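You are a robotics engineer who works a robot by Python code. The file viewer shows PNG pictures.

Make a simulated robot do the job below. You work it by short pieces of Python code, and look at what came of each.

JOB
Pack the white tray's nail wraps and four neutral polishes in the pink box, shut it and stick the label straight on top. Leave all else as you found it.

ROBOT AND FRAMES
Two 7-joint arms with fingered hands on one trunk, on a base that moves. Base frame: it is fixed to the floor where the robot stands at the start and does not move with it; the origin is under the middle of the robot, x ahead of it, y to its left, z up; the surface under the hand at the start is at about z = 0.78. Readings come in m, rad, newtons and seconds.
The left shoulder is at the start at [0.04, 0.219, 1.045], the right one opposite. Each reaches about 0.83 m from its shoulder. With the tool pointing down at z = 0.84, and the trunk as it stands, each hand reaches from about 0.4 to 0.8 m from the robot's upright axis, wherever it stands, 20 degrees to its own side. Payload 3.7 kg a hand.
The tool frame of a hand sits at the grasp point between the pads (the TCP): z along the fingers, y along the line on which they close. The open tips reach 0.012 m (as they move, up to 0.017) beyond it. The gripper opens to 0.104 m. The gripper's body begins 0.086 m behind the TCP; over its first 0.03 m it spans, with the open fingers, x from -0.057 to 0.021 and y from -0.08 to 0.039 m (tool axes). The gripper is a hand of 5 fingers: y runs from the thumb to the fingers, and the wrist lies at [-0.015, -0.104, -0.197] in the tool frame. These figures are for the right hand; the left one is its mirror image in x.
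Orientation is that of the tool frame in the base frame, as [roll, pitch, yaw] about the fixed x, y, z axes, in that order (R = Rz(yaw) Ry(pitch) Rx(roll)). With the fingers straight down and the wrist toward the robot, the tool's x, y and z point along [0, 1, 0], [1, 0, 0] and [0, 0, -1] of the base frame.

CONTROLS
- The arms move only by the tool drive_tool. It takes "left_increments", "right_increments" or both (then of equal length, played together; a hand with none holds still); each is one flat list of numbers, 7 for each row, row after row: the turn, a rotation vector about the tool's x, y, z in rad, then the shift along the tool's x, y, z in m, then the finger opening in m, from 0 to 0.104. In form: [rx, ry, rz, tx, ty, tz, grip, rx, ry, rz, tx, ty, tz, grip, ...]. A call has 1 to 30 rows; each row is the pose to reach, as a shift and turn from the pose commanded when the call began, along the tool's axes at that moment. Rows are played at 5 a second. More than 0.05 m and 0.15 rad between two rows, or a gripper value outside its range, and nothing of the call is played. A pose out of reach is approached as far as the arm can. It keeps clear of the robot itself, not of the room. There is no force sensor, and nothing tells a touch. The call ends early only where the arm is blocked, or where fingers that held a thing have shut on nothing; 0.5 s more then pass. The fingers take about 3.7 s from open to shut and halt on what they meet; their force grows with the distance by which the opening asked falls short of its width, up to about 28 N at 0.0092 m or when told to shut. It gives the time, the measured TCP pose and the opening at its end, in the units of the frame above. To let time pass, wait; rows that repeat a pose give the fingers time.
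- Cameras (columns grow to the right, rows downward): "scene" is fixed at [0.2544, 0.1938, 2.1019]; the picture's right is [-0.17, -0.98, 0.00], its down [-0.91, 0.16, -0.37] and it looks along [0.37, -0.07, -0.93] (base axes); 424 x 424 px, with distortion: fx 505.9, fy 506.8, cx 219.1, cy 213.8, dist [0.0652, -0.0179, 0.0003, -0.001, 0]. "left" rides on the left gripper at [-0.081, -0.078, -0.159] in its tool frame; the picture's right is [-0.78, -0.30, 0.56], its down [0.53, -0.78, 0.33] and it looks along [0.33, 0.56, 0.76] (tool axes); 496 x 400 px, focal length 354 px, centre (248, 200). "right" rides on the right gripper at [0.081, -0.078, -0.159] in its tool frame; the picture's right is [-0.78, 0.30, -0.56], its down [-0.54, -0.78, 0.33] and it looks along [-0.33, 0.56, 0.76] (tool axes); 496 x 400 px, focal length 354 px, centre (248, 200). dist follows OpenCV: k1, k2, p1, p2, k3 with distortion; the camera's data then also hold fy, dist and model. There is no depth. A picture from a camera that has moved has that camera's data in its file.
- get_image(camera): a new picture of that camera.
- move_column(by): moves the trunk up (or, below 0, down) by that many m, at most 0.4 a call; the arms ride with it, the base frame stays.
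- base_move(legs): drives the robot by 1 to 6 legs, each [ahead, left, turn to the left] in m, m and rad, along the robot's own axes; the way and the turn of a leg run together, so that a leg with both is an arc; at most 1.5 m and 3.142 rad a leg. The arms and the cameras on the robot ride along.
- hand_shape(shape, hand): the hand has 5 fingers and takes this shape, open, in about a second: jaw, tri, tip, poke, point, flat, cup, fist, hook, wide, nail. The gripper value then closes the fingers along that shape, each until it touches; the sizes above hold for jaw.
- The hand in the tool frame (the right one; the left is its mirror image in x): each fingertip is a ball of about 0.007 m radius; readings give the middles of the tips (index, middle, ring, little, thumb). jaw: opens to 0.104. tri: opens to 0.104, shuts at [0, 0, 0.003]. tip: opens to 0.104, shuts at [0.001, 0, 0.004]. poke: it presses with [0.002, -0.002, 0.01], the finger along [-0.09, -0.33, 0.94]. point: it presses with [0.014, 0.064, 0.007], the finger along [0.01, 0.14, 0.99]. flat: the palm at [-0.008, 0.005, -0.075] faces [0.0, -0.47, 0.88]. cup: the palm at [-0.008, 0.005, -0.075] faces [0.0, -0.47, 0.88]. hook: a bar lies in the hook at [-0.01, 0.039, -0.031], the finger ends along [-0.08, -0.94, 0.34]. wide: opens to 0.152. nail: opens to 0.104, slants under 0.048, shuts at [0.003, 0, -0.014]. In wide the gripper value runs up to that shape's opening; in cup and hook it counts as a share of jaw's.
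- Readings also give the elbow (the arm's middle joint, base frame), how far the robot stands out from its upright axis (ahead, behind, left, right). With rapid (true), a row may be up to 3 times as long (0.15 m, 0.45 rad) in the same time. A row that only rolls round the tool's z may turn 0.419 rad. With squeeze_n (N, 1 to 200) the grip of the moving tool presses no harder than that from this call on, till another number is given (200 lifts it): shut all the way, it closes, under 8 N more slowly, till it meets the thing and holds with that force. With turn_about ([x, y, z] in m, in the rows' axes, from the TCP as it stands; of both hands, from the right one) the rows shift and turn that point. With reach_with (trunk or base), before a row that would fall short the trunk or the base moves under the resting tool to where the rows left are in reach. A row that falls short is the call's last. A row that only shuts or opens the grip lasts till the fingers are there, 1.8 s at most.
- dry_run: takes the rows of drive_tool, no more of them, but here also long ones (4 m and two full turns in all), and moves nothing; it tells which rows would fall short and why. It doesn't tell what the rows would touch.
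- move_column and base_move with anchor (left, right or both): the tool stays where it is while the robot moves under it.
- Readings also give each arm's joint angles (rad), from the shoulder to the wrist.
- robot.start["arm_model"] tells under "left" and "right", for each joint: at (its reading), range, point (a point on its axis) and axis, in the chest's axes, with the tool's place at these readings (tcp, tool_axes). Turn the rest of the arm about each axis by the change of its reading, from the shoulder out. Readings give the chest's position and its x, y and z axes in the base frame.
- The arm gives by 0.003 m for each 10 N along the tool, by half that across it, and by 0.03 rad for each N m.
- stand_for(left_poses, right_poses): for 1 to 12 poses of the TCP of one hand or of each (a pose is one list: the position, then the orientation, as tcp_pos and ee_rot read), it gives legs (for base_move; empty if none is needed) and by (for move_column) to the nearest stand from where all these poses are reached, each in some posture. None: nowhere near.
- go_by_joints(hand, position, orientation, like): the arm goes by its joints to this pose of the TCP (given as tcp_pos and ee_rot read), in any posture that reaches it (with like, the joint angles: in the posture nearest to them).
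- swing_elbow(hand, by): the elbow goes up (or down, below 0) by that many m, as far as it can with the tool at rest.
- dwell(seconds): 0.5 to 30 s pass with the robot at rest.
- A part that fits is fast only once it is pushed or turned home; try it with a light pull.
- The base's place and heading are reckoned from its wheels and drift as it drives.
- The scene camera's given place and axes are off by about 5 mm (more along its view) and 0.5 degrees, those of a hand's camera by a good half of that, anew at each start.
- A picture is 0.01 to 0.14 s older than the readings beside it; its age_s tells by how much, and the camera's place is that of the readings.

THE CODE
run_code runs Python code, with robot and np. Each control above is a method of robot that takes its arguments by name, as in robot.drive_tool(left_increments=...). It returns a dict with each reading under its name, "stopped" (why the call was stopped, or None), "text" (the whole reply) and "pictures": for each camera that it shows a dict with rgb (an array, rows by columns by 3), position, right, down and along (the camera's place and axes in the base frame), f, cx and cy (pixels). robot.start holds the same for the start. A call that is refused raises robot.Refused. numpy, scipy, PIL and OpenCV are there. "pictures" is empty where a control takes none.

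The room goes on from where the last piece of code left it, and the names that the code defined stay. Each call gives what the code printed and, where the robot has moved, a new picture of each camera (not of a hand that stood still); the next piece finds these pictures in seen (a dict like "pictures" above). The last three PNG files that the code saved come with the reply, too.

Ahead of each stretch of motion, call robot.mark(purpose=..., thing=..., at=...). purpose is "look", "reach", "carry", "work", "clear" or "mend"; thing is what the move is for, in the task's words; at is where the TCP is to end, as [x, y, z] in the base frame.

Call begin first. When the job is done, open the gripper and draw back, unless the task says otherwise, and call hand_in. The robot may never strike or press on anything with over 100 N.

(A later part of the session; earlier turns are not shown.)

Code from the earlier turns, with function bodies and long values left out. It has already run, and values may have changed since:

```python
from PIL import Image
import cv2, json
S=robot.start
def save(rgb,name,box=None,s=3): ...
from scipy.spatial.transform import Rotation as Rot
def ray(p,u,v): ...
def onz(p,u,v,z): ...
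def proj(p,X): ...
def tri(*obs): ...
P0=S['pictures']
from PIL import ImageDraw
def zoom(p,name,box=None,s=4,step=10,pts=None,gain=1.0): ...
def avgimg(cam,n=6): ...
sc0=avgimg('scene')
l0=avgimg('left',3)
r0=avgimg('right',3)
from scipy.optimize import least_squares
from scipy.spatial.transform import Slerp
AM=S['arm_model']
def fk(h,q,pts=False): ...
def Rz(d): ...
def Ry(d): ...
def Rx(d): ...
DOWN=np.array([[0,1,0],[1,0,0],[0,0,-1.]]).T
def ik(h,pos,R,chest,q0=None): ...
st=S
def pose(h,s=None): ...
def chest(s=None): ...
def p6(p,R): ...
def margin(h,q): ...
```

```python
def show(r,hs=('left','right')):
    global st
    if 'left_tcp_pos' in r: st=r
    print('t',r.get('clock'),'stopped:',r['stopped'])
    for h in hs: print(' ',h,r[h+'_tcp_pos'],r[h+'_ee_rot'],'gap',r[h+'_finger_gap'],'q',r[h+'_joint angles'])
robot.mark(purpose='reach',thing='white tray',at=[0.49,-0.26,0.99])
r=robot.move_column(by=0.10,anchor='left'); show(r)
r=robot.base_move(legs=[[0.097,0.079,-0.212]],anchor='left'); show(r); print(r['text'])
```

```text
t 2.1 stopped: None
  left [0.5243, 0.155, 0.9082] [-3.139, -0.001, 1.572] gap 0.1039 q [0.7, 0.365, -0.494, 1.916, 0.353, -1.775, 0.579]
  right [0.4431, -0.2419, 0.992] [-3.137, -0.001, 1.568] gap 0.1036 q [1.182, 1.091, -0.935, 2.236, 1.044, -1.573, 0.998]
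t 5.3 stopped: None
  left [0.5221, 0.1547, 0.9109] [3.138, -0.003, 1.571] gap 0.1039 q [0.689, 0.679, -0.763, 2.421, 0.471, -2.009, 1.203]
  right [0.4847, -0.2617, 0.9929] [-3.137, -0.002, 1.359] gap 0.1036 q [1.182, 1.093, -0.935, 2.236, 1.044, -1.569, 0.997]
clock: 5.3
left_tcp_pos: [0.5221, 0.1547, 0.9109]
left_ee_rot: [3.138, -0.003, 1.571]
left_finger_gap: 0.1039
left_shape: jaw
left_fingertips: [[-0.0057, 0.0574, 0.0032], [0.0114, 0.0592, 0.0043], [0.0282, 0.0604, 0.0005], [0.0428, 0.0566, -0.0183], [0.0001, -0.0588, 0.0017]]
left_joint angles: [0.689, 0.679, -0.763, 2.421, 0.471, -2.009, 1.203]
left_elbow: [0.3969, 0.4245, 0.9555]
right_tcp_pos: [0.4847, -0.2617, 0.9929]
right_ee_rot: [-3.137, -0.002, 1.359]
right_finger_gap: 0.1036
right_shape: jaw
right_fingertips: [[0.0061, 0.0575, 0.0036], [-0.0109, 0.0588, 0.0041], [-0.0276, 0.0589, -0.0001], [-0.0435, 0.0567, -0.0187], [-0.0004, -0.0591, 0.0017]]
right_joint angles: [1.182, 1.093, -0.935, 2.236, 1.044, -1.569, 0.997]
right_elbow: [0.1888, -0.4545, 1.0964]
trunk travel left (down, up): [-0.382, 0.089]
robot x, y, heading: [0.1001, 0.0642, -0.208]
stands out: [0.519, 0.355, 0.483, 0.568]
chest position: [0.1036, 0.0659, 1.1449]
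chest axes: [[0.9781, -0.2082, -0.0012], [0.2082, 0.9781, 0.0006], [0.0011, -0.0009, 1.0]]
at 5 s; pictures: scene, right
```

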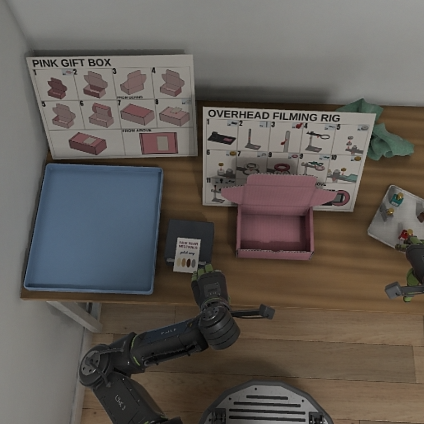

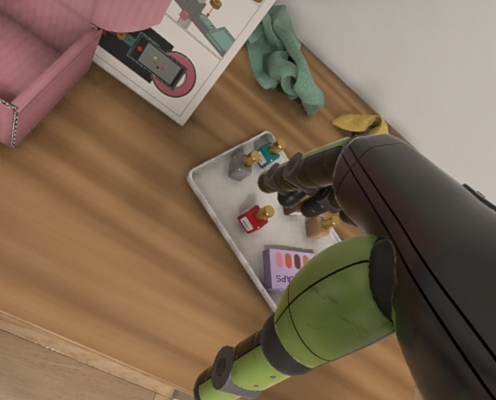

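```python
r1=avgimg('right',3)
zoom(r1,'a.png',(180,120,360,320),6,10,gain=1.2)
zoom(r1,'b.png',(0,0,200,160),6,10,gain=1.2)
cmd={h:pose(h) for h in ('left','right')}
grip={'left':0.104,'right':0.104}
def plan(h,wps,v=0.035,w=0.12,start=None,g0=None,blend=0.03,ease=True,n=None):
    """wps: list of (pos,R,grip); returns list of (pos,R,grip) rows along a corner-rounded path"""
    p0,R0=start or cmd[h]; g=grip[h] if g0 is None else g0
    K=[(np.array(p0,float),R0,g)]
    for p,R,gg in wps:
        K.append((K[-1][0] if p is None else np.array(p,float),K[-1][1] if R is None else R,K[-1][2] if gg is None else gg))
    T=[0]
    for a,b in zip(K,K[1:]):
        T.append(T[-1]+max(np.linalg.norm(b[0]-a[0])/v,Rot.from_matrix(a[1].T@b[1]).magnitude()/w,abs(a[2]-b[2])/0.012,1e-3))
    T=np.array(T); sl=Slerp(T,Rot.from_matrix([k[1] for k in K])); Pp=np.array([k[0] for k in K]); G=[k[2] for k in K]
    lin=lambda t:np.array([np.interp(t,T,Pp[:,i]) for i in range(3)])
    def at(t):
        for i in range(1,len(K)-1):
            l0=np.linalg.norm(Pp[i]-Pp[i-1]); l1=np.linalg.norm(Pp[i+1]-Pp[i])
            if l0<1e-4 or l1<1e-4 or blend<=0: continue
            ta=T[i]-min(blend/l0,.5)*(T[i]-T[i-1]); tb=T[i]+min(blend/l1,.5)*(T[i+1]-T[i])
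            if ta<t<tb:
                u=(t-ta)/(tb-ta); return (1-u)**2*lin(ta)+2*u*(1-u)*Pp[i]+u*u*lin(tb)
        return lin(t)
    N=n or max(1,int(np.ceil(T[-1]+(1.2 if ease else 0))))
    wt=np.ones(N)
    if ease and N>=4: wt[0]=.55; wt[-1]=.4; wt[-2]=.85
    ts=np.cumsum(wt)/wt.sum()*T[-1]
    return [(at(t),sl(min(t,T[-1])).as_matrix(),float(np.interp(t,T,G))) for t in ts]
def rows(h,path):
    p0,R0=cmd[h]; out=[]
    for p,R,g in path: out+=list(Rot.from_matrix(R0.T@R).as_rotvec())+list(R0.T@(p-p0))+[g]
    return [float(x) for x in out]
def dry(**paths):
    kw={}
    for h,p in paths.items():
        if len(p)>30: p=[p[i] for i in np.linspace(0,len(p)-1,30).round().astype(int)]
        kw[h+'_increments']=rows(h,p)
    print(robot.dry_run(**kw)['text'])
def play(left=None,right=None,**opt):
    paths={h:list(p) for h,p in (('left',left),('right',right)) if p}
    N=max(len(p) for p in paths.values())
    for h in paths: paths[h]+= [paths[h][-1]]*(N-len(paths[h]))
    for i in range(0,N,30):
        r=robot.drive_tool(**{h+'_increments':rows(h,p[i:i+30]) for h,p in paths.items()},**opt)
        for h,p in paths.items():
            e=p[i:i+30][-1]; cmd[h]=(e[0],e[1]); grip[h]=e[2]
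        show(r,paths.keys())
        for h in paths:
            pp,RR=pose(h); print('   err',h,pp-cmd[h][0],np.degrees(Rot.from_matrix(RR@cmd[h][1].T).as_rotvec()).round(1))
        if r['stopped']:
            print(r['text'])
            for h in paths: cmd[h]=pose(h)
            raise RuntimeError('stopped')
    return r
def campose(h,p,R):
    s=1 if h=='right' else -1
    ref=P0[h]; p0,R0=pose(h,S)
    return dict(position=p+R@R0.T@(ref['position']-p0),right=R@R0.T@ref['right'],down=R@R0.T@ref['down'],along=R@R0.T@ref['along'],f=354.,cx=248.,cy=200.)
```

```text
at 5 s; pictures: a.png, b.png
```

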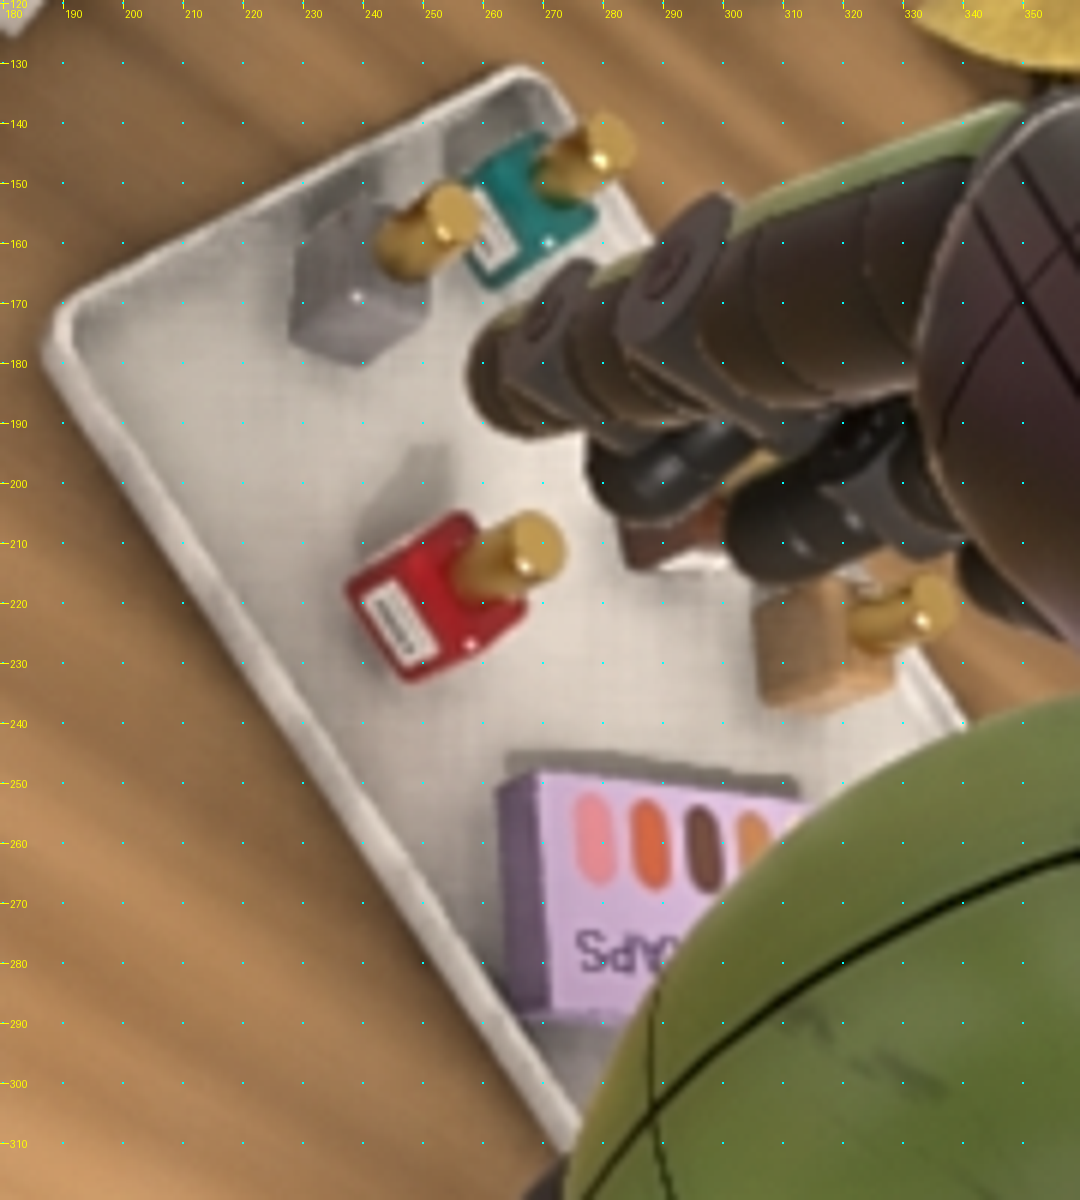

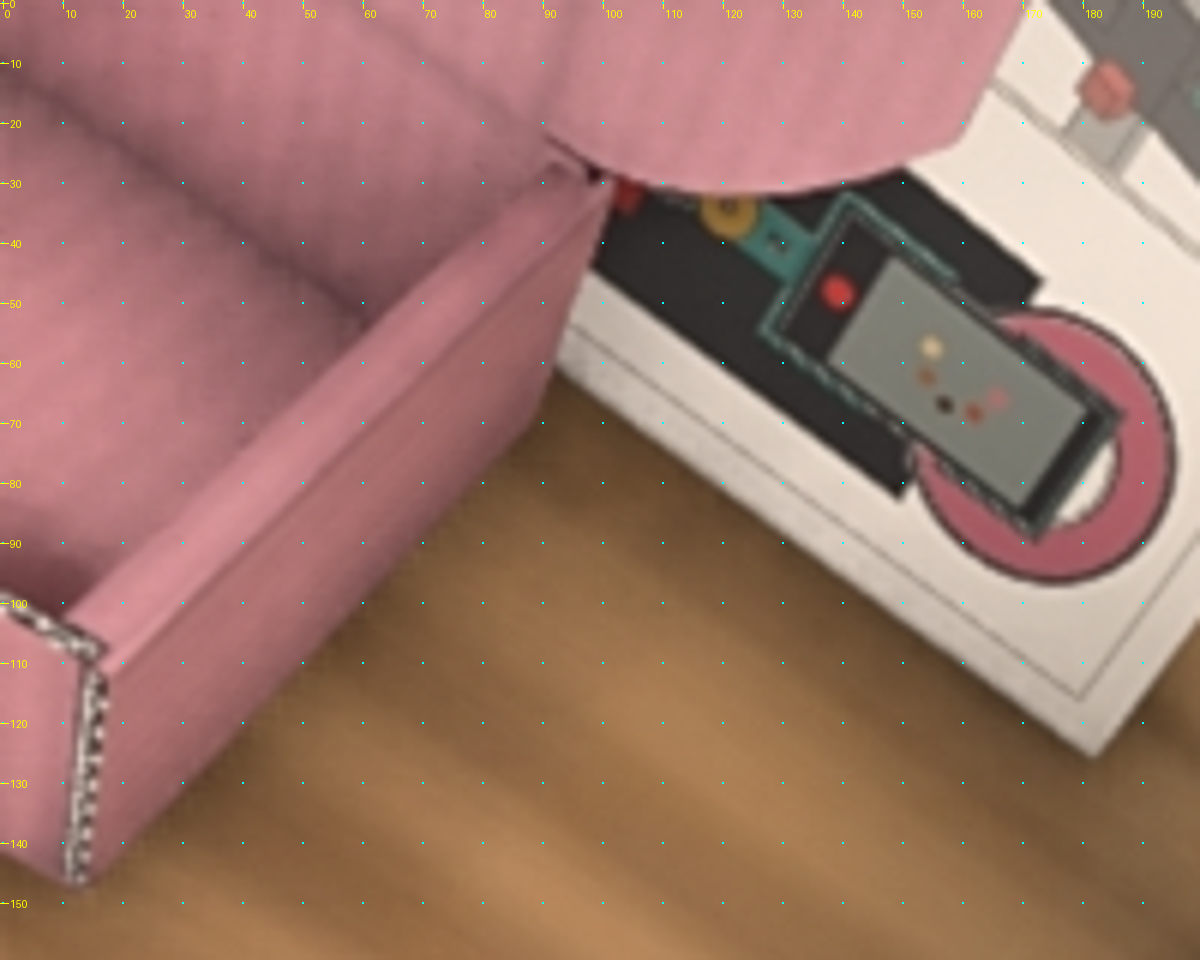

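```python
print('grey',tri((sc0,390.5,210.5),(r1,254.5,155)))
print('teal',tri((sc0,400,195.3),(r1,281,143.5)))
print('red',tri((sc0,409.5,231.5),(r1,268.5,210.5)))
print('tan',onz(r1,334.5,220,.843))
print('wrap corner',tri((sc0,419,244.5),(r1,269,247.5)))
for u,v,z in [(269,247.5,.803),(271,288.5,.803),(314,253.5,.803),(262.5,251,.784),(263.5,289,.784)]: print(onz(r1,u,v,z))
print('FRb',tri((sc0,308.5,259.5),(r1,12,148)),tri((r0,120.5,66.5),(r1,12,148)))
print('FRt',tri((sc0,313,251.5),(r1,16,109)),tri((r0,144,9),(r1,16,109)))
print('sheet',tri((sc0,352.5,211),(r1,182,126)),tri((r0,278,94),(r1,182,126)))
print('hinge R',tri((sc0,307.3,206),(r1,90.5,21.5)))
print('wing R low tip',tri((sc0,333,198),(r1,159,23)))
print('BR bottom',onz(r1,88.5,70,.782))
tray=[[0.6489,-0.2854,.796],[0.7736,-0.3924,.796],[0.609,-0.589,.796],[0.484,-0.4816,.796],[0.6489,-0.2854,.796]]
ims=[]
for p,y in [((0.55,-0.47,0.95),-60),((0.55,-0.53,0.96),-30),((0.55,-0.55,0.96),-12),((0.52,-0.53,0.96),-60)]:
    c=campose('right',np.array(p),Rz(y)@DOWN); c['rgb']=r1['rgb']
    zoom(c,'/tmp/t.png',None,1.2,0,pts=[tray,[[0.6,-0.54,0.83]]]); ims.append(np.array(Image.open('/tmp/t.png')))
Image.fromarray(np.vstack([np.hstack(ims[:2]),np.hstack(ims[2:])])).save('a.png')
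```

```text
grey (array([ 0.6825, -0.3477,  0.8402]), [0.0006, 0.0006])
teal (array([ 0.7209, -0.3858,  0.8401]), [0.0007, 0.0007])
red (array([ 0.6172, -0.379 ,  0.8388]), [0.0007, 0.0007])
tan [ 0.643 -0.484  0.843]
wrap corner (array([ 0.5862, -0.4062,  0.8084]), [0.0004, 0.0004])
[ 0.589  -0.4097  0.803 ]
[ 0.5386 -0.4193  0.803 ]
[ 0.6048 -0.4864  0.803 ]
[ 0.5898 -0.4131  0.784 ]
[ 0.5412 -0.4214  0.784 ]
FRb (array([ 0.6013, -0.1128,  0.7836]), [0.0012, 0.0012]) (array([ 0.5961, -0.1147,  0.7922]), [0.0011, 0.0011])
FRt (array([ 0.6016, -0.1128,  0.8543]), [0.0011, 0.0011]) (array([ 0.5995, -0.1131,  0.8561]), [0.0005, 0.0005])
sheet (array([ 0.7183, -0.2669,  0.7827]), [0.0017, 0.0017]) (array([ 0.7114, -0.2636,  0.7904]), [0.0004, 0.0004])
hinge R (array([ 0.7285, -0.1293,  0.8536]), [0.0004, 0.0004])
wing R low tip (array([ 0.7187, -0.1855,  0.906 ]), [0.0007, 0.0007])
BR bottom [ 0.7303 -0.1411  0.782 ]
at 5 s; pictures: t.png, a.png
```

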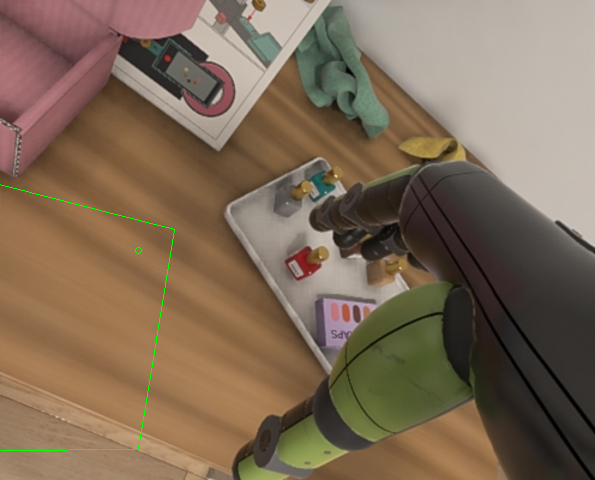

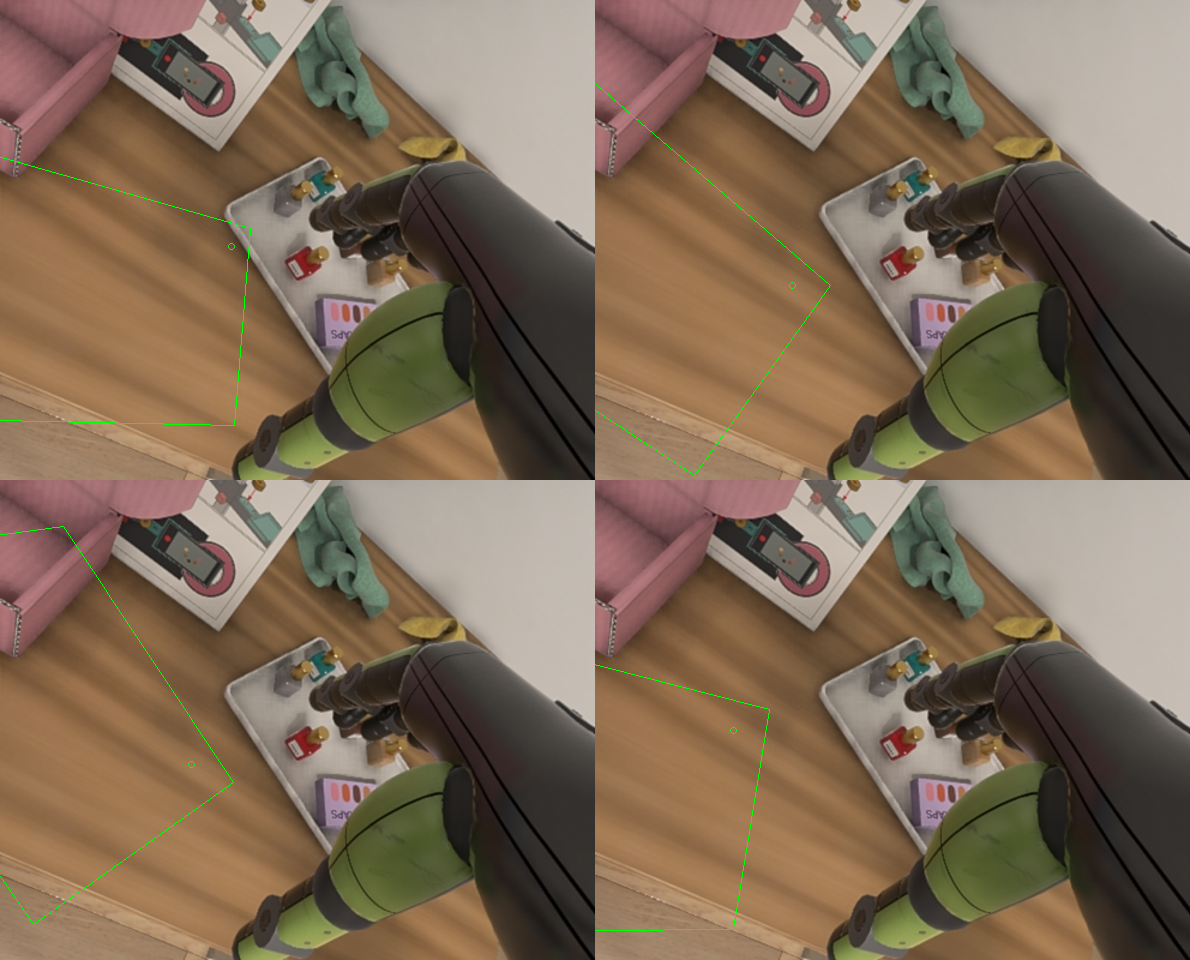

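```python
p=np.array([0.562,-0.475,0.935]); R=Rz(11)@DOWN
c=campose('right',p,R); print(proj(c,np.array(tray+[[0.6,-0.54,0.83]])))
path=plan('right',[(p,R,0.08)])
dry(right=path)
robot.mark(purpose='reach',thing='nail wraps',at=list(p))
play(right=path)
r2=avgimg('right',3)
zoom(r2,'a.png',(0,60,340,400),4,10,gain=1.15)
```

```text
[[ 46.2448  82.0834]
 [208.0666 102.1082]
 [268.0025 328.6075]
 [ 92.6138 393.524 ]
 [ 46.2448  82.0834]
 [248.4039 302.2524]]
every row is in reach
right fingertips at the last pose, as now bent (base frame): [[0.618, -0.458, 0.934], [0.622, -0.474, 0.933], [0.626, -0.491, 0.937], [0.626, -0.506, 0.956], [0.504, -0.486, 0.935]]
t 8.0 stopped: None
  right [0.5628, -0.4743, 0.935] [-3.139, 0.005, 1.763] gap 0.0786 q [1.08, 1.114, -0.864, 1.316, 1.491, -1.145, -0.328]
   err right [0.0008 0.0007 0.    ] [-0.3  0.1  0. ]
at 8 s; pictures: scene, right, a.png
```

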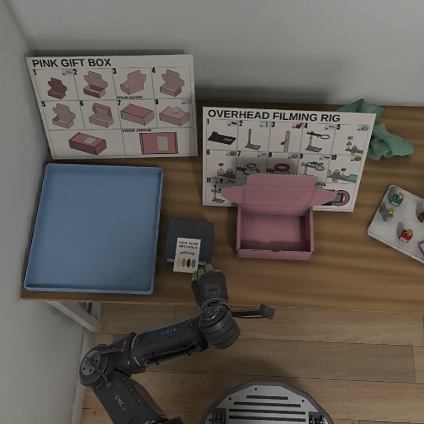

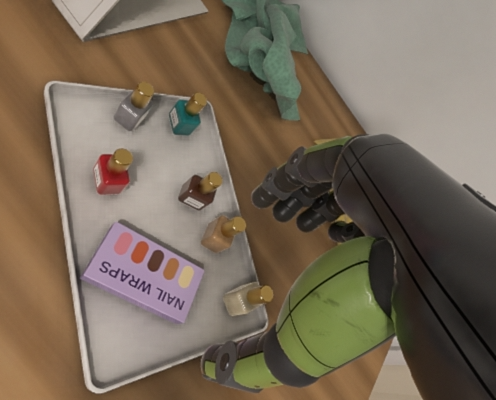

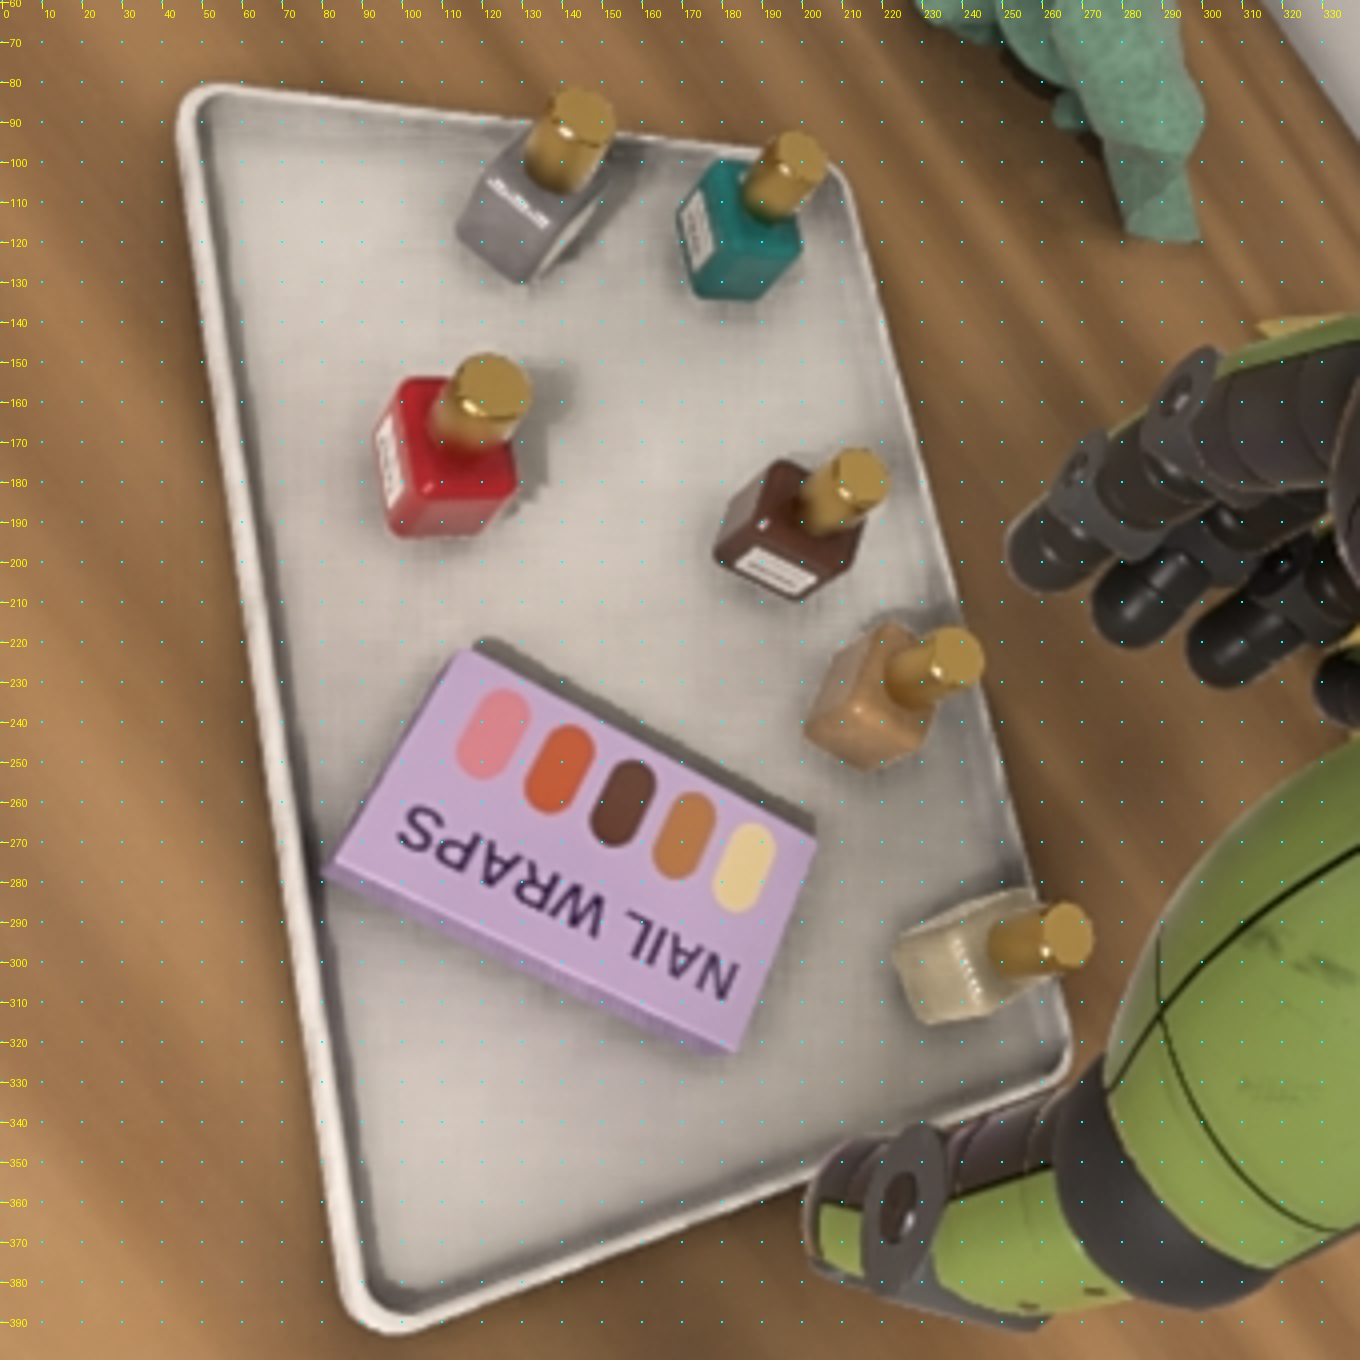

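```python
print('grey',tri((r1,254.5,155),(r2,144.5,89.5)))
print('teal',tri((r1,281,143.5),(r2,199,99)))
print('red',tri((r1,268.5,210.5),(r2,122.7,156.7)))
print('tan',tri((r1,334.5,220),(r2,238.5,224)))
print('wrap',tri((r1,269,247.5),(r2,114.5,221)),tri((r1,271,288.5),(r2,82.5,274)))
caps={}
for n,(u,v) in dict(grey=(144.5,89.5),teal=(199,99),red=(122.7,156.7),tan=(238.5,224),brown=(214.3,179.3),cream=(266.5,293.7)).items():
    caps[n]=onz(r2,u,v,0.8405); print(n,caps[n])
W=np.array([onz(r2,u,v,0.806) for u,v in [(114.5,221),(82.5,274),(184,322.5),(204,269.5)]]); print(W,W.mean(0),[np.linalg.norm(W[i]-W[i-1]) for i in range(4)])
print('cap dia',np.linalg.norm(onz(r2,113,157,.8405)-onz(r2,132.3,157,.8405)))
def ang(a,b): d=b-a; return round(float(np.degrees(np.arctan2(d[1],d[0]))),1),round(float(np.linalg.norm(d)),4)
print('wrap dirs',ang(W[1],W[0]),ang(W[2],W[3]),ang(W[3],W[0]),ang(W[2],W[1]))
for n,a,b in [('grey',(113,118),(129.5,131)),('brown',(177.5,199),(198.5,210)),('tan',(200.5,243),(215,253)),('cream',(222.5,297),(230,316)),('red',(92.5,169),(97,194))]:
    print(n,ang(onz(r2,*a,.785),onz(r2,*b,.785)),onz(r2,*a,.785),onz(r2,*b,.785))
print(st['right_fingertips'])
l1=avgimg('left',3); sc1=avgimg('scene',6)
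zoom(l1,'a.png',(230,0,496,170),5,10,gain=1.2)
zoom(sc1,'b.png',(212,165,345,268),10,5,gain=1.5)
```

```text
grey (array([ 0.6851, -0.3488,  0.8372]), [0.0001, 0.0001])
teal (array([ 0.7232, -0.3864,  0.8384]), [0.0004, 0.0004])
red (array([ 0.6187, -0.3791,  0.8378]), [0.0005, 0.0005])
tan (array([ 0.6477, -0.4902,  0.8372]), [0.0004, 0.0004])
wrap (array([ 0.5883, -0.4089,  0.8042]), [0.0001, 0.0001]) (array([ 0.5395, -0.419 ,  0.8034]), [0.001, 0.001])
grey [ 0.6824 -0.3496  0.8405]
teal [ 0.7216 -0.3866  0.8405]
red [ 0.6176 -0.3794  0.8405]
tan [ 0.6459 -0.4893  0.8405]
brown [ 0.6637 -0.4469  0.8405]
cream [ 0.6118 -0.5459  0.8405]
[[ 0.5874 -0.4089  0.806 ]
 [ 0.5399 -0.4189  0.806 ]
 [ 0.5588 -0.5072  0.806 ]
 [ 0.6068 -0.4962  0.806 ]] [ 0.5732 -0.4578  0.806 ] [np.float64(0.08944479414875467), np.float64(0.04856136224907053), np.float64(0.0902999911888648), np.float64(0.049287669212556895)]
cap dia 0.015058225087262723
wrap dirs (11.8, 0.0486) (12.8, 0.0493) (102.5, 0.0894) (102.1, 0.0903)
grey (-84.2, 0.0192) [ 0.6749 -0.34    0.785 ] [ 0.6768 -0.3591  0.785 ]
brown (-73.4, 0.0248) [ 0.6559 -0.4385  0.785 ] [ 0.663  -0.4622  0.785 ]
tan (-82.6, 0.0186) [ 0.636  -0.4842  0.785 ] [ 0.6384 -0.5026  0.785 ]
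cream (-120.5, 0.0196) [ 0.6076 -0.534   0.785 ] [ 0.5976 -0.5509  0.785 ]
red (-129.6, 0.0239) [ 0.6198 -0.3636  0.785 ] [ 0.6046 -0.382   0.785 ]
[[0.006, 0.0467, 0.0045], [-0.0112, 0.047, 0.0042], [-0.0272, 0.0489, 0.0001], [-0.0422, 0.0447, -0.0131], [0.0004, -0.0483, 0.0024]]
at 8 s; pictures: a.png, b.png
```

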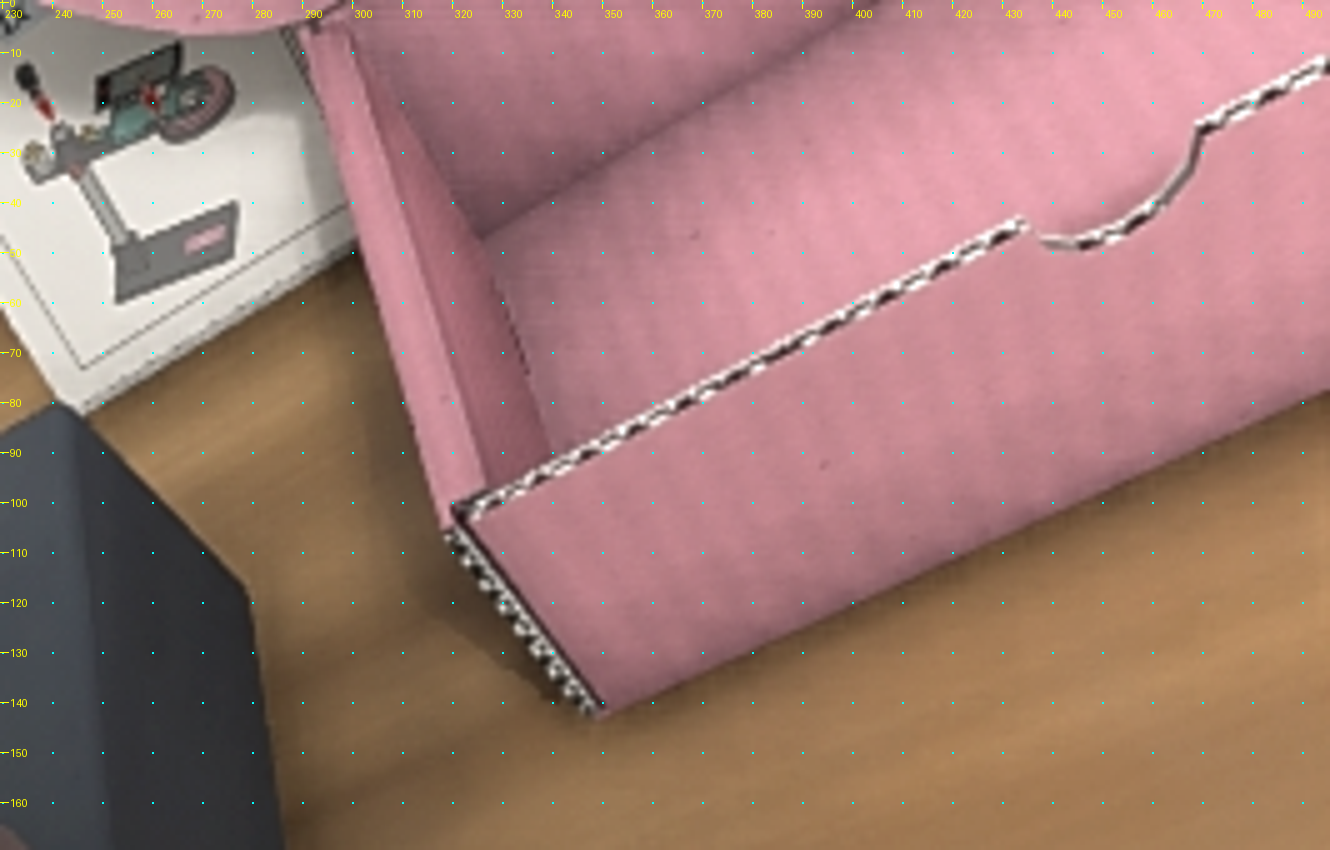

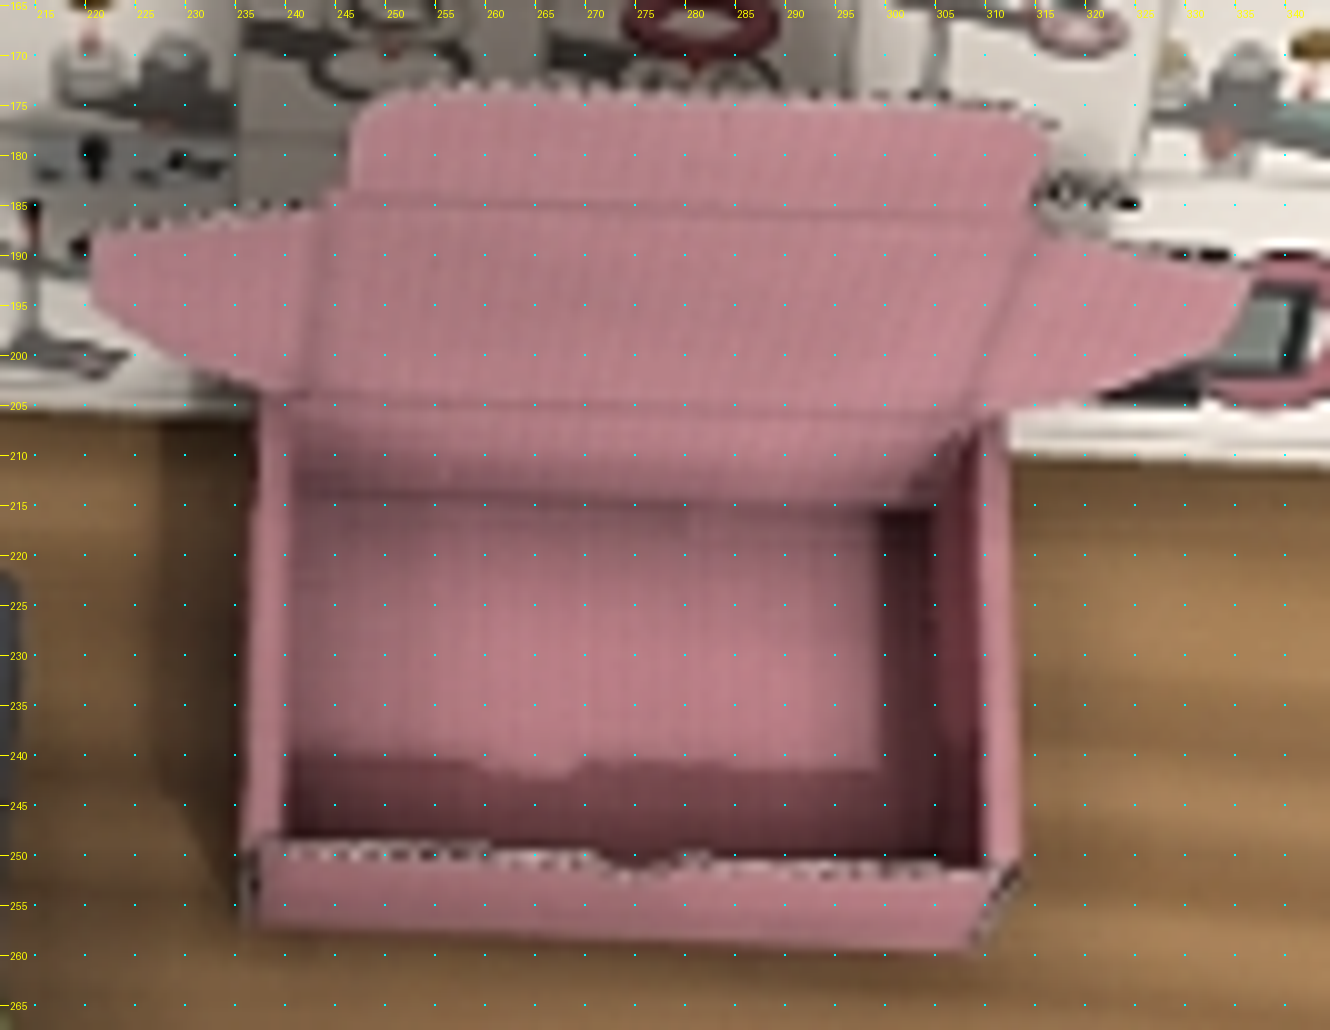

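```python
def corr(p,c,odo=None):
    A=np.array([p['right'],p['down'],p['along']]).T
    A2=A@Rot.from_rotvec(c[3:6]).as_matrix(); pos=np.array(p['position'])+A@c[:3]
    if odo is not None:
        Q=Rot.from_rotvec([0,0,odo[2]]).as_matrix(); A2=Q@A2; pos=Q@pos+np.r_[odo[:2],0]
    q=dict(p); q.update(position=pos,right=A2[:,0],down=A2[:,1],along=A2[:,2]); return q
views={'s':(sc1,'scene',0),'l0':(l0,'left',1),'l1':(l1,'left',0),'r0':(r0,'right',1),'r1':(r1,'right',0),'r2':(r2,'right',0)}
free={'grey':[('s',390.5,210.5),('r1',254.5,155),('r2',144.5,89.5)],
'teal':[('s',400,195.3),('r1',281,143.5),('r2',199,99)],
'red':[('s',409.5,231.5),('r1',268.5,210.5),('r2',122.7,156.7)],
'tan':[('r1',334.5,220),('r2',238.5,224)],
'w0':[('s',419,244.5),('r1',269,247.5),('r2',114.5,221)],
'sheetR':[('s',352.5,211),('r0',278,94),('r1',182,126),('r2',83,40.5)],
'sheetL':[('s',202,205.3),('l0',246,82)],
'labBR':[('s',200.5,238.6),('l0',220.5,131.5)],
'labFL':[('s',172.6,271),('l0',172,239)],
'blkBR':[('s',213.5,222),('l0',244,79)]}
names=list(free)
X0=np.array([tri(*[(views[v][0],a,b) for v,a,b in free[n]])[0] for n in names])
def Bx(b,d,l,z): return np.r_[b[:2],0]+Rz(b[2])@np.array([d,l,z])
def res(x):
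    C=dict(scene=x[0:6],left=x[6:12],right=x[12:18]); odo=x[18:21]; b=x[21:28]; X=x[28:].reshape(-1,3)
    V={k:corr(p,C[c],odo if o else None) for k,(p,c,o) in views.items()}
    out=[x[0:3]/[.005,.005,.008],x[3:6]/.008,x[6:9]/.003,x[9:12]/.005,x[12:15]/.003,x[15:18]/.005,odo/[.003,.003,.004]]
    def ob(v,P,u,w,s=1): out.append((proj(V[v],P)[0]-[u,w])/(s*(0.5 if v=='s' else 1.0)))
    for n,P in zip(names,X):
        for v,u,w in free[n]: ob(v,P,u,w)
    Wd,D,z0,z1=b[3:7]; h=Wd/2
    ob('s',Bx(b,0,h,z0),235.7,257);ob('l1',Bx(b,0,h,z0),348.5,144.3);ob('l0',Bx(b,0,h,z0),350,144)
    ob('s',Bx(b,0,h,z1),235.7,249.3);ob('l1',Bx(b,0,h,z1),317.5,106)
    ob('s',Bx(b,0,-h,z0),309.5,259.8);ob('r0',Bx(b,0,-h,z0),120.5,67);ob('r1',Bx(b,0,-h,z0),12,148.5)
    ob('s',Bx(b,0,-h,z1),313.5,252.3);ob('r0',Bx(b,0,-h,z1),144,11,2);ob('r1',Bx(b,0,-h,z1),16,112,2)
    ob('l1',Bx(b,D,h,z1),286,6,2);ob('r1',Bx(b,D,-h,z0),88.5,70,2);ob('r1',Bx(b,D,-h,z1),102,30,2)
    ob('l1',Bx(b,D-.003,h-.01,z0+.003),326,47);ob('s',Bx(b,D-.003,h-.01,z0+.003),241,213.8);ob('s',Bx(b,D-.003,-h+.01,z0+.003),304.5,215.7)
    out.append([(z0-.78)/.004,(X[5,2]-z0)/.002,(X[6,2]-z0)/.002]); out.append((X[:4,2]-X[:4,2].mean())/.0003)
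    pp=np.array([0.5628,-0.4743,0.935]);RR=Rot.from_euler('xyz',[-3.139,0.005,1.763]).as_matrix()
    for t,u,w in [([0.006,0.0467,0.0045],261.5,197),([-0.0112,0.047,0.0042],283,211),([-0.0272,0.0489,0.0001],306,221)]: ob('r2',pp+RR@t,u,w,1.5)
    return np.concatenate(out)
x0=np.r_[np.zeros(21),.623,-.017,-12,.2,.13,.78,.85,X0.ravel()]
sol=least_squares(res,x0,x_scale='jac',loss='soft_l1'); x=sol.x
print(sol.cost,len(sol.fun)); print(x[:18].reshape(3,6),x[18:21]); print('box',x[21:28])
for n,P in zip(names,x[28:].reshape(-1,3)): print(n,P)
print(sol.fun.round(1))
CC=dict(scene=x[0:6],left=x[6:12],right=x[12:18]); BOX=x[21:28].copy()
def cam(c,n=3): return corr(avgimg(c,n),CC[c])
B=lambda d,l,z:Bx(BOX,d,l,z)
def toB(P): return (np.array(P)-np.r_[BOX[:2],0])@Rz(BOX[2])
scc=corr(sc1,CC['scene']); r2c=corr(r2,CC['right'])
for a in (85,90,95,100,105):
    print(a,proj(scc,np.array([B(BOX[4]-.128*np.cos(np.radians(a)),s*.086,BOX[6]+.128*np.sin(np.radians(a))) for s in (1,-1)])).ravel())
```

```text
11.327168628263045 120
[[-0.0014 -0.0002 -0.0033 -0.0008 -0.004  -0.0007]
 [-0.0001 -0.0005 -0.0015 -0.     -0.0024  0.0001]
 [-0.004  -0.0011  0.0016 -0.0001 -0.002   0.003 ]] [-0.001   0.001   0.0023]
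box [  0.6223  -0.0112 -12.2235   0.2001   0.1303   0.7816   0.8504]
grey [ 0.6852 -0.3449  0.8341]
teal [ 0.724  -0.3828  0.8341]
red [ 0.6191 -0.3753  0.8341]
tan [ 0.6475 -0.4863  0.8341]
w0 [ 0.5888 -0.4048  0.7995]
sheetR [ 0.7185 -0.2608  0.7818]
sheetL [0.8105 0.1503 0.7811]
labBR [0.6875 0.1735 0.8534]
labFL [0.6152 0.2563 0.8537]
blkBR [0.7287 0.132  0.85  ]
[-0.3 -0.  -0.4 -0.1 -0.5 -0.1 -0.  -0.2 -0.5 -0.  -0.5  0.  -1.3 -0.4
  0.5 -0.  -0.4  0.6 -0.3  0.3  0.6  0.4 -0.2 -0.1  0.3 -0.1 -0.3  0.
 -0.4 -0.2 -0.  -0.2  0.3 -0.1 -0.3 -0.  -0.  -0.1  0.2  0.4  0.  -0.2
 -0.1  0.5 -0.1 -0.6  0.5  0.1 -0.4 -0.8  0.8  0.6  0.1  0.1 -1.1 -0.1
  0.4  1.  -0.2 -0.7  0.3 -0.3  0.2  0.1 -0.2  0.3 -0.8 -0.   0.6 -0.2
  0.1  0.1 -0.1 -0.6  0.4 -0.2  0.2 -1.5 -0.2  0.8  0.2  0.7 -0.4 -0.5
  0.5 -0.3  0.7  0.4 -0.3  0.1  0.2  0.7  0.2  0.  -0.7  1.7 -0.  -0.6
  0.1 -0.5 -0.6  0.2 -0.1 -1.4 -0.6  0.2  0.2  0.4  0.1 -0.3 -0.1  0.1
  0.  -0.   0.1  0.2 -0.1  0.2  0.  -0.7]
85 [244.6526 187.2175 315.1934 189.6488]
90 [244.7591 183.0026 315.0937 185.4087]
95 [244.8479 178.9845 314.9265 181.3646]
100 [244.9181 175.1998 314.6941 177.5537]
105 [244.9693 171.6819 314.3995 174.0095]
at 8 s; pictures: none, as the robot has not moved
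```

```python
pp,RR=pose('right')
def ontool(p,pp,RR,u,v,x):
    o,d=ray(p,u,v); o=RR.T@(o-pp); d=RR.T@d; return o+d*(x-o[0])/d[0]
def planeview(p,O,U,V,ur,vr,res=0.0002,gain=1.3,grid=0.01):
    us=np.arange(ur[0],ur[1],res*np.sign(ur[1]-ur[0])); vs=np.arange(vr[0],vr[1],res*np.sign(vr[1]-vr[0]))
    uu,vv=np.meshgrid(us,vs); X=O+uu.reshape(-1,1)*U+vv.reshape(-1,1)*V
    q=proj(p,X).astype(np.float32)
    im=cv2.remap(p['rgb'],q[:,0].reshape(uu.shape),q[:,1].reshape(uu.shape),cv2.INTER_CUBIC)
    im=Image.fromarray(np.clip(im*gain,0,255).astype(np.uint8)); d=ImageDraw.Draw(im)
    for a in np.arange(np.ceil(min(ur)/grid),max(ur)/grid):
        xx=abs(a*grid-ur[0])/res; d.text((xx+2,2),str(int(round(a*grid*1000))),fill=(255,255,0))
        for b in np.arange(np.ceil(min(vr)/grid),max(vr)/grid):
            yy=abs(b*grid-vr[0])/res; d.rectangle([xx-.5,yy-.5,xx+.5,yy+.5],fill=(0,255,255)); d.text((2,yy-5),str(int(round(b*grid*1000))),fill=(255,255,0))
    return im
planeview(r2c,pp+RR[:,0]*0.003,RR[:,1],RR[:,2],(-0.09,0.09),(-0.13,0.03),gain=1.8).save('a.png')
planeview(r2c,np.array([0,0,0.7995]),np.array([0,1,0]),np.array([1,0,0]),(-0.29,-0.6),(0.77,0.47),res=0.0003,gain=1.1).save('b.png')
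for n,(u,v) in dict(grey=(144.5,89.5),teal=(199,99),red=(122.7,156.7),tan=(238.5,224),brown=(214.3,179.3),cream=(266.5,293.7)).items():
    caps[n]=onz(r2c,u,v,0.8341); print(n,caps[n])
W=np.array([onz(r2c,u,v,0.7995) for u,v in [(114.5,221),(82.5,274),(184,322.5),(204,269.5)]]); print(W,W.mean(0),[np.linalg.norm(W[i]-W[i-1]) for i in range(4)])
```

```text
grey [ 0.685  -0.3452  0.8341]
teal [ 0.7245 -0.3828  0.8341]
red [ 0.6193 -0.3753  0.8341]
tan [ 0.6475 -0.4865  0.8341]
brown [ 0.6656 -0.4437  0.8341]
cream [ 0.6128 -0.5437  0.8341]
[[ 0.5884 -0.405   0.7995]
 [ 0.5403 -0.415   0.7995]
 [ 0.5592 -0.5043  0.7995]
 [ 0.6078 -0.4933  0.7995]] [ 0.5739 -0.4544  0.7995] [np.float64(0.0903570088823883), np.float64(0.0491164592131029), np.float64(0.09122276080904779), np.float64(0.04980337588874508)]
at 8 s; pictures: a.png, b.png
```

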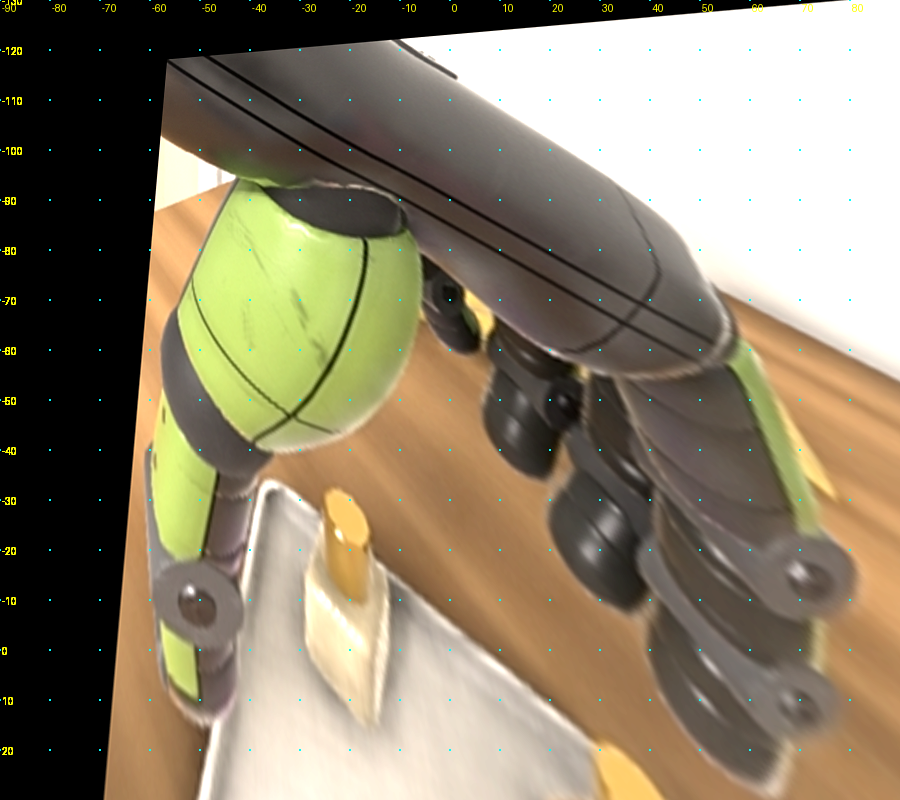

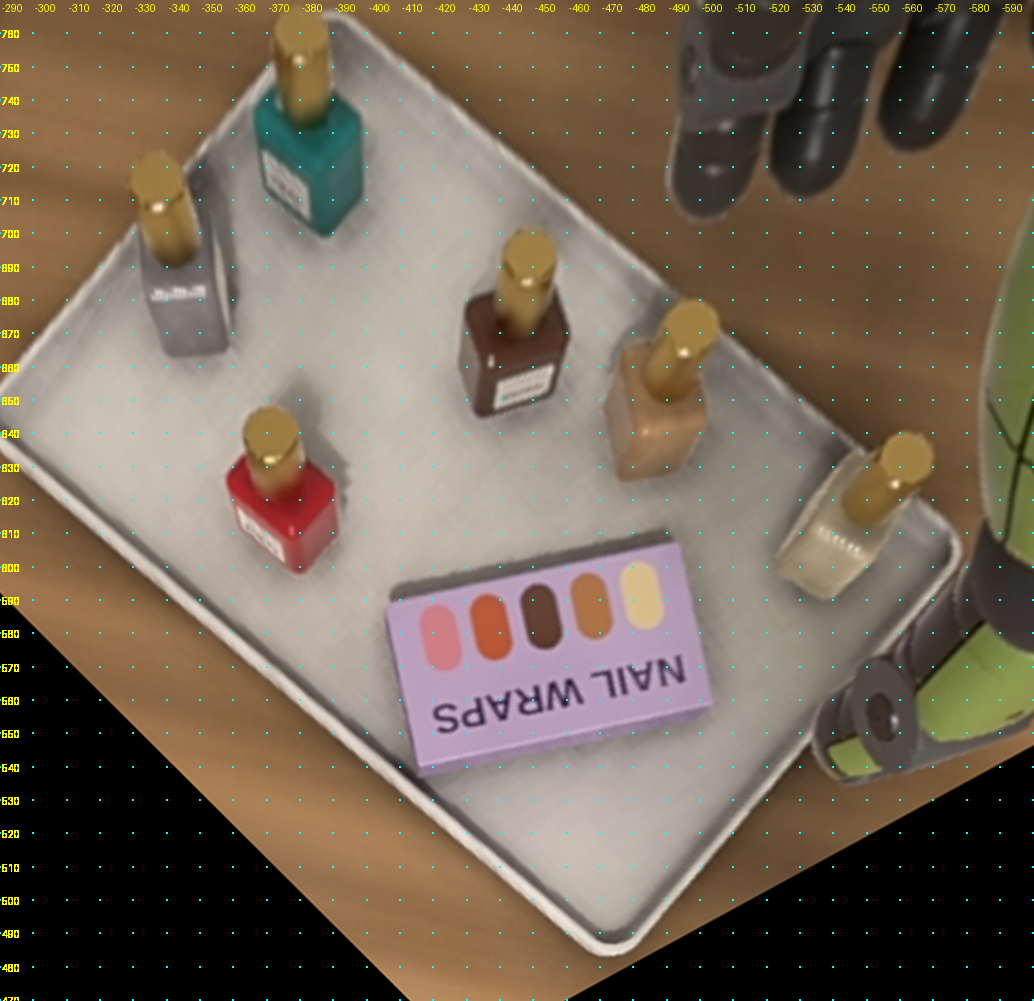

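```python
Rw=Rz(12.3)@DOWN
pw=W.mean(0)+Rw[:,0]*0.010; pw[2]=0.7962
path=plan('right',[(pw+[0,0,0.055],Rw,0.064),(pw,None,None)],v=0.022,blend=0.02)
robot.mark(purpose='reach',thing='nail wraps',at=list(pw))
play(right=path)
r=play(right=[(pw,Rw,0.0)],squeeze_n=7)
print(r['right_fingertips'])
```

```text
t 10.1 stopped: None
  right [0.5717, -0.4448, 0.7982] [3.136, 0.003, 1.791] gap 0.065 q [0.862, 1.016, -0.944, 1.25, 1.468, -0.843, -0.391]
   err right [-0.0001 -0.0002  0.002 ] [-0.1 -0.3  0.3]
t 11.8 stopped: None
  right [0.5716, -0.4452, 0.7971] [3.136, 0.003, 1.789] gap 0.0433 q [0.86, 1.016, -0.944, 1.25, 1.468, -0.841, -0.391]
   err right [-0.0002 -0.0006  0.0009] [-0.1 -0.3  0.2]
[[0.0059, 0.0284, 0.0035], [-0.0111, 0.0269, 0.0041], [-0.0277, 0.0267, -0.0007], [-0.0432, 0.0233, -0.0121], [0.0005, -0.0334, 0.0028]]
at 12 s; pictures: scene, right
```

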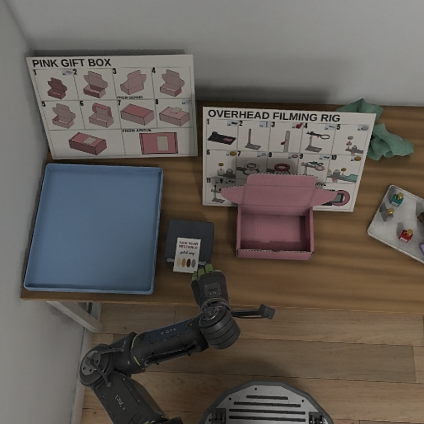

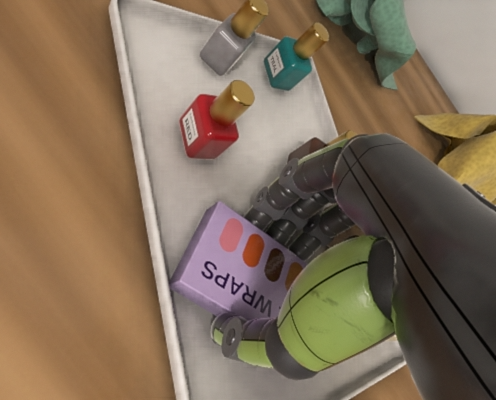

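```python
r3=cam('right'); st3=st
RB=Rz(BOX[2]); RD=RB@DOWN
path=plan('right',[(pw+[0,0,0.10],Rw,0),(B(0.025,-0.16,0.90),Rz(-4)@DOWN,0),(B(0.058,-0.016,0.885),RD,0)],v=0.033,blend=0.05)
dry(right=path)
robot.mark(purpose='carry',thing='nail wraps',at=list(B(0.062,-0.016,0.798)))
play(right=path)
r4=cam('right'); l4=cam('left'); s4=cam('scene')
def boxlines():
    h=BOX[3]/2; D=BOX[4]; z=BOX[6]
    return [[B(0,h,z),B(0,-h,z),B(D,-h,z),B(D,h,z),B(0,h,z)],[B(.003,h-.01,BOX[5]+.003),B(.003,-h+.01,BOX[5]+.003),B(D-.003,-h+.01,BOX[5]+.003),B(D-.003,h-.01,BOX[5]+.003),B(.003,h-.01,BOX[5]+.003)]]
zoom(r4,'a.png',None,2.6,20,pts=boxlines(),gain=1.2)
zoom(s4,'b.png',(212,165,345,290),8,10,gain=1.5,pts=boxlines())
```

```text
every row is in reach
right fingertips at the last pose, as now bent (base frame): [[0.704, -0.039, 0.882], [0.7, -0.055, 0.882], [0.696, -0.072, 0.886], [0.69, -0.086, 0.898], [0.643, -0.031, 0.883]]
t 16.6 stopped: None
  right [0.6766, -0.0384, 0.8863] [-3.141, 0.003, 1.359] gap 0.0424 q [1.18, 0.159, -1.201, 1.403, 0.55, -1.487, 1.086]
   err right [0.001  0.0007 0.0013] [-0.2  0.1  0.1]
at 17 s; pictures: scene, right, a.png, b.png
```

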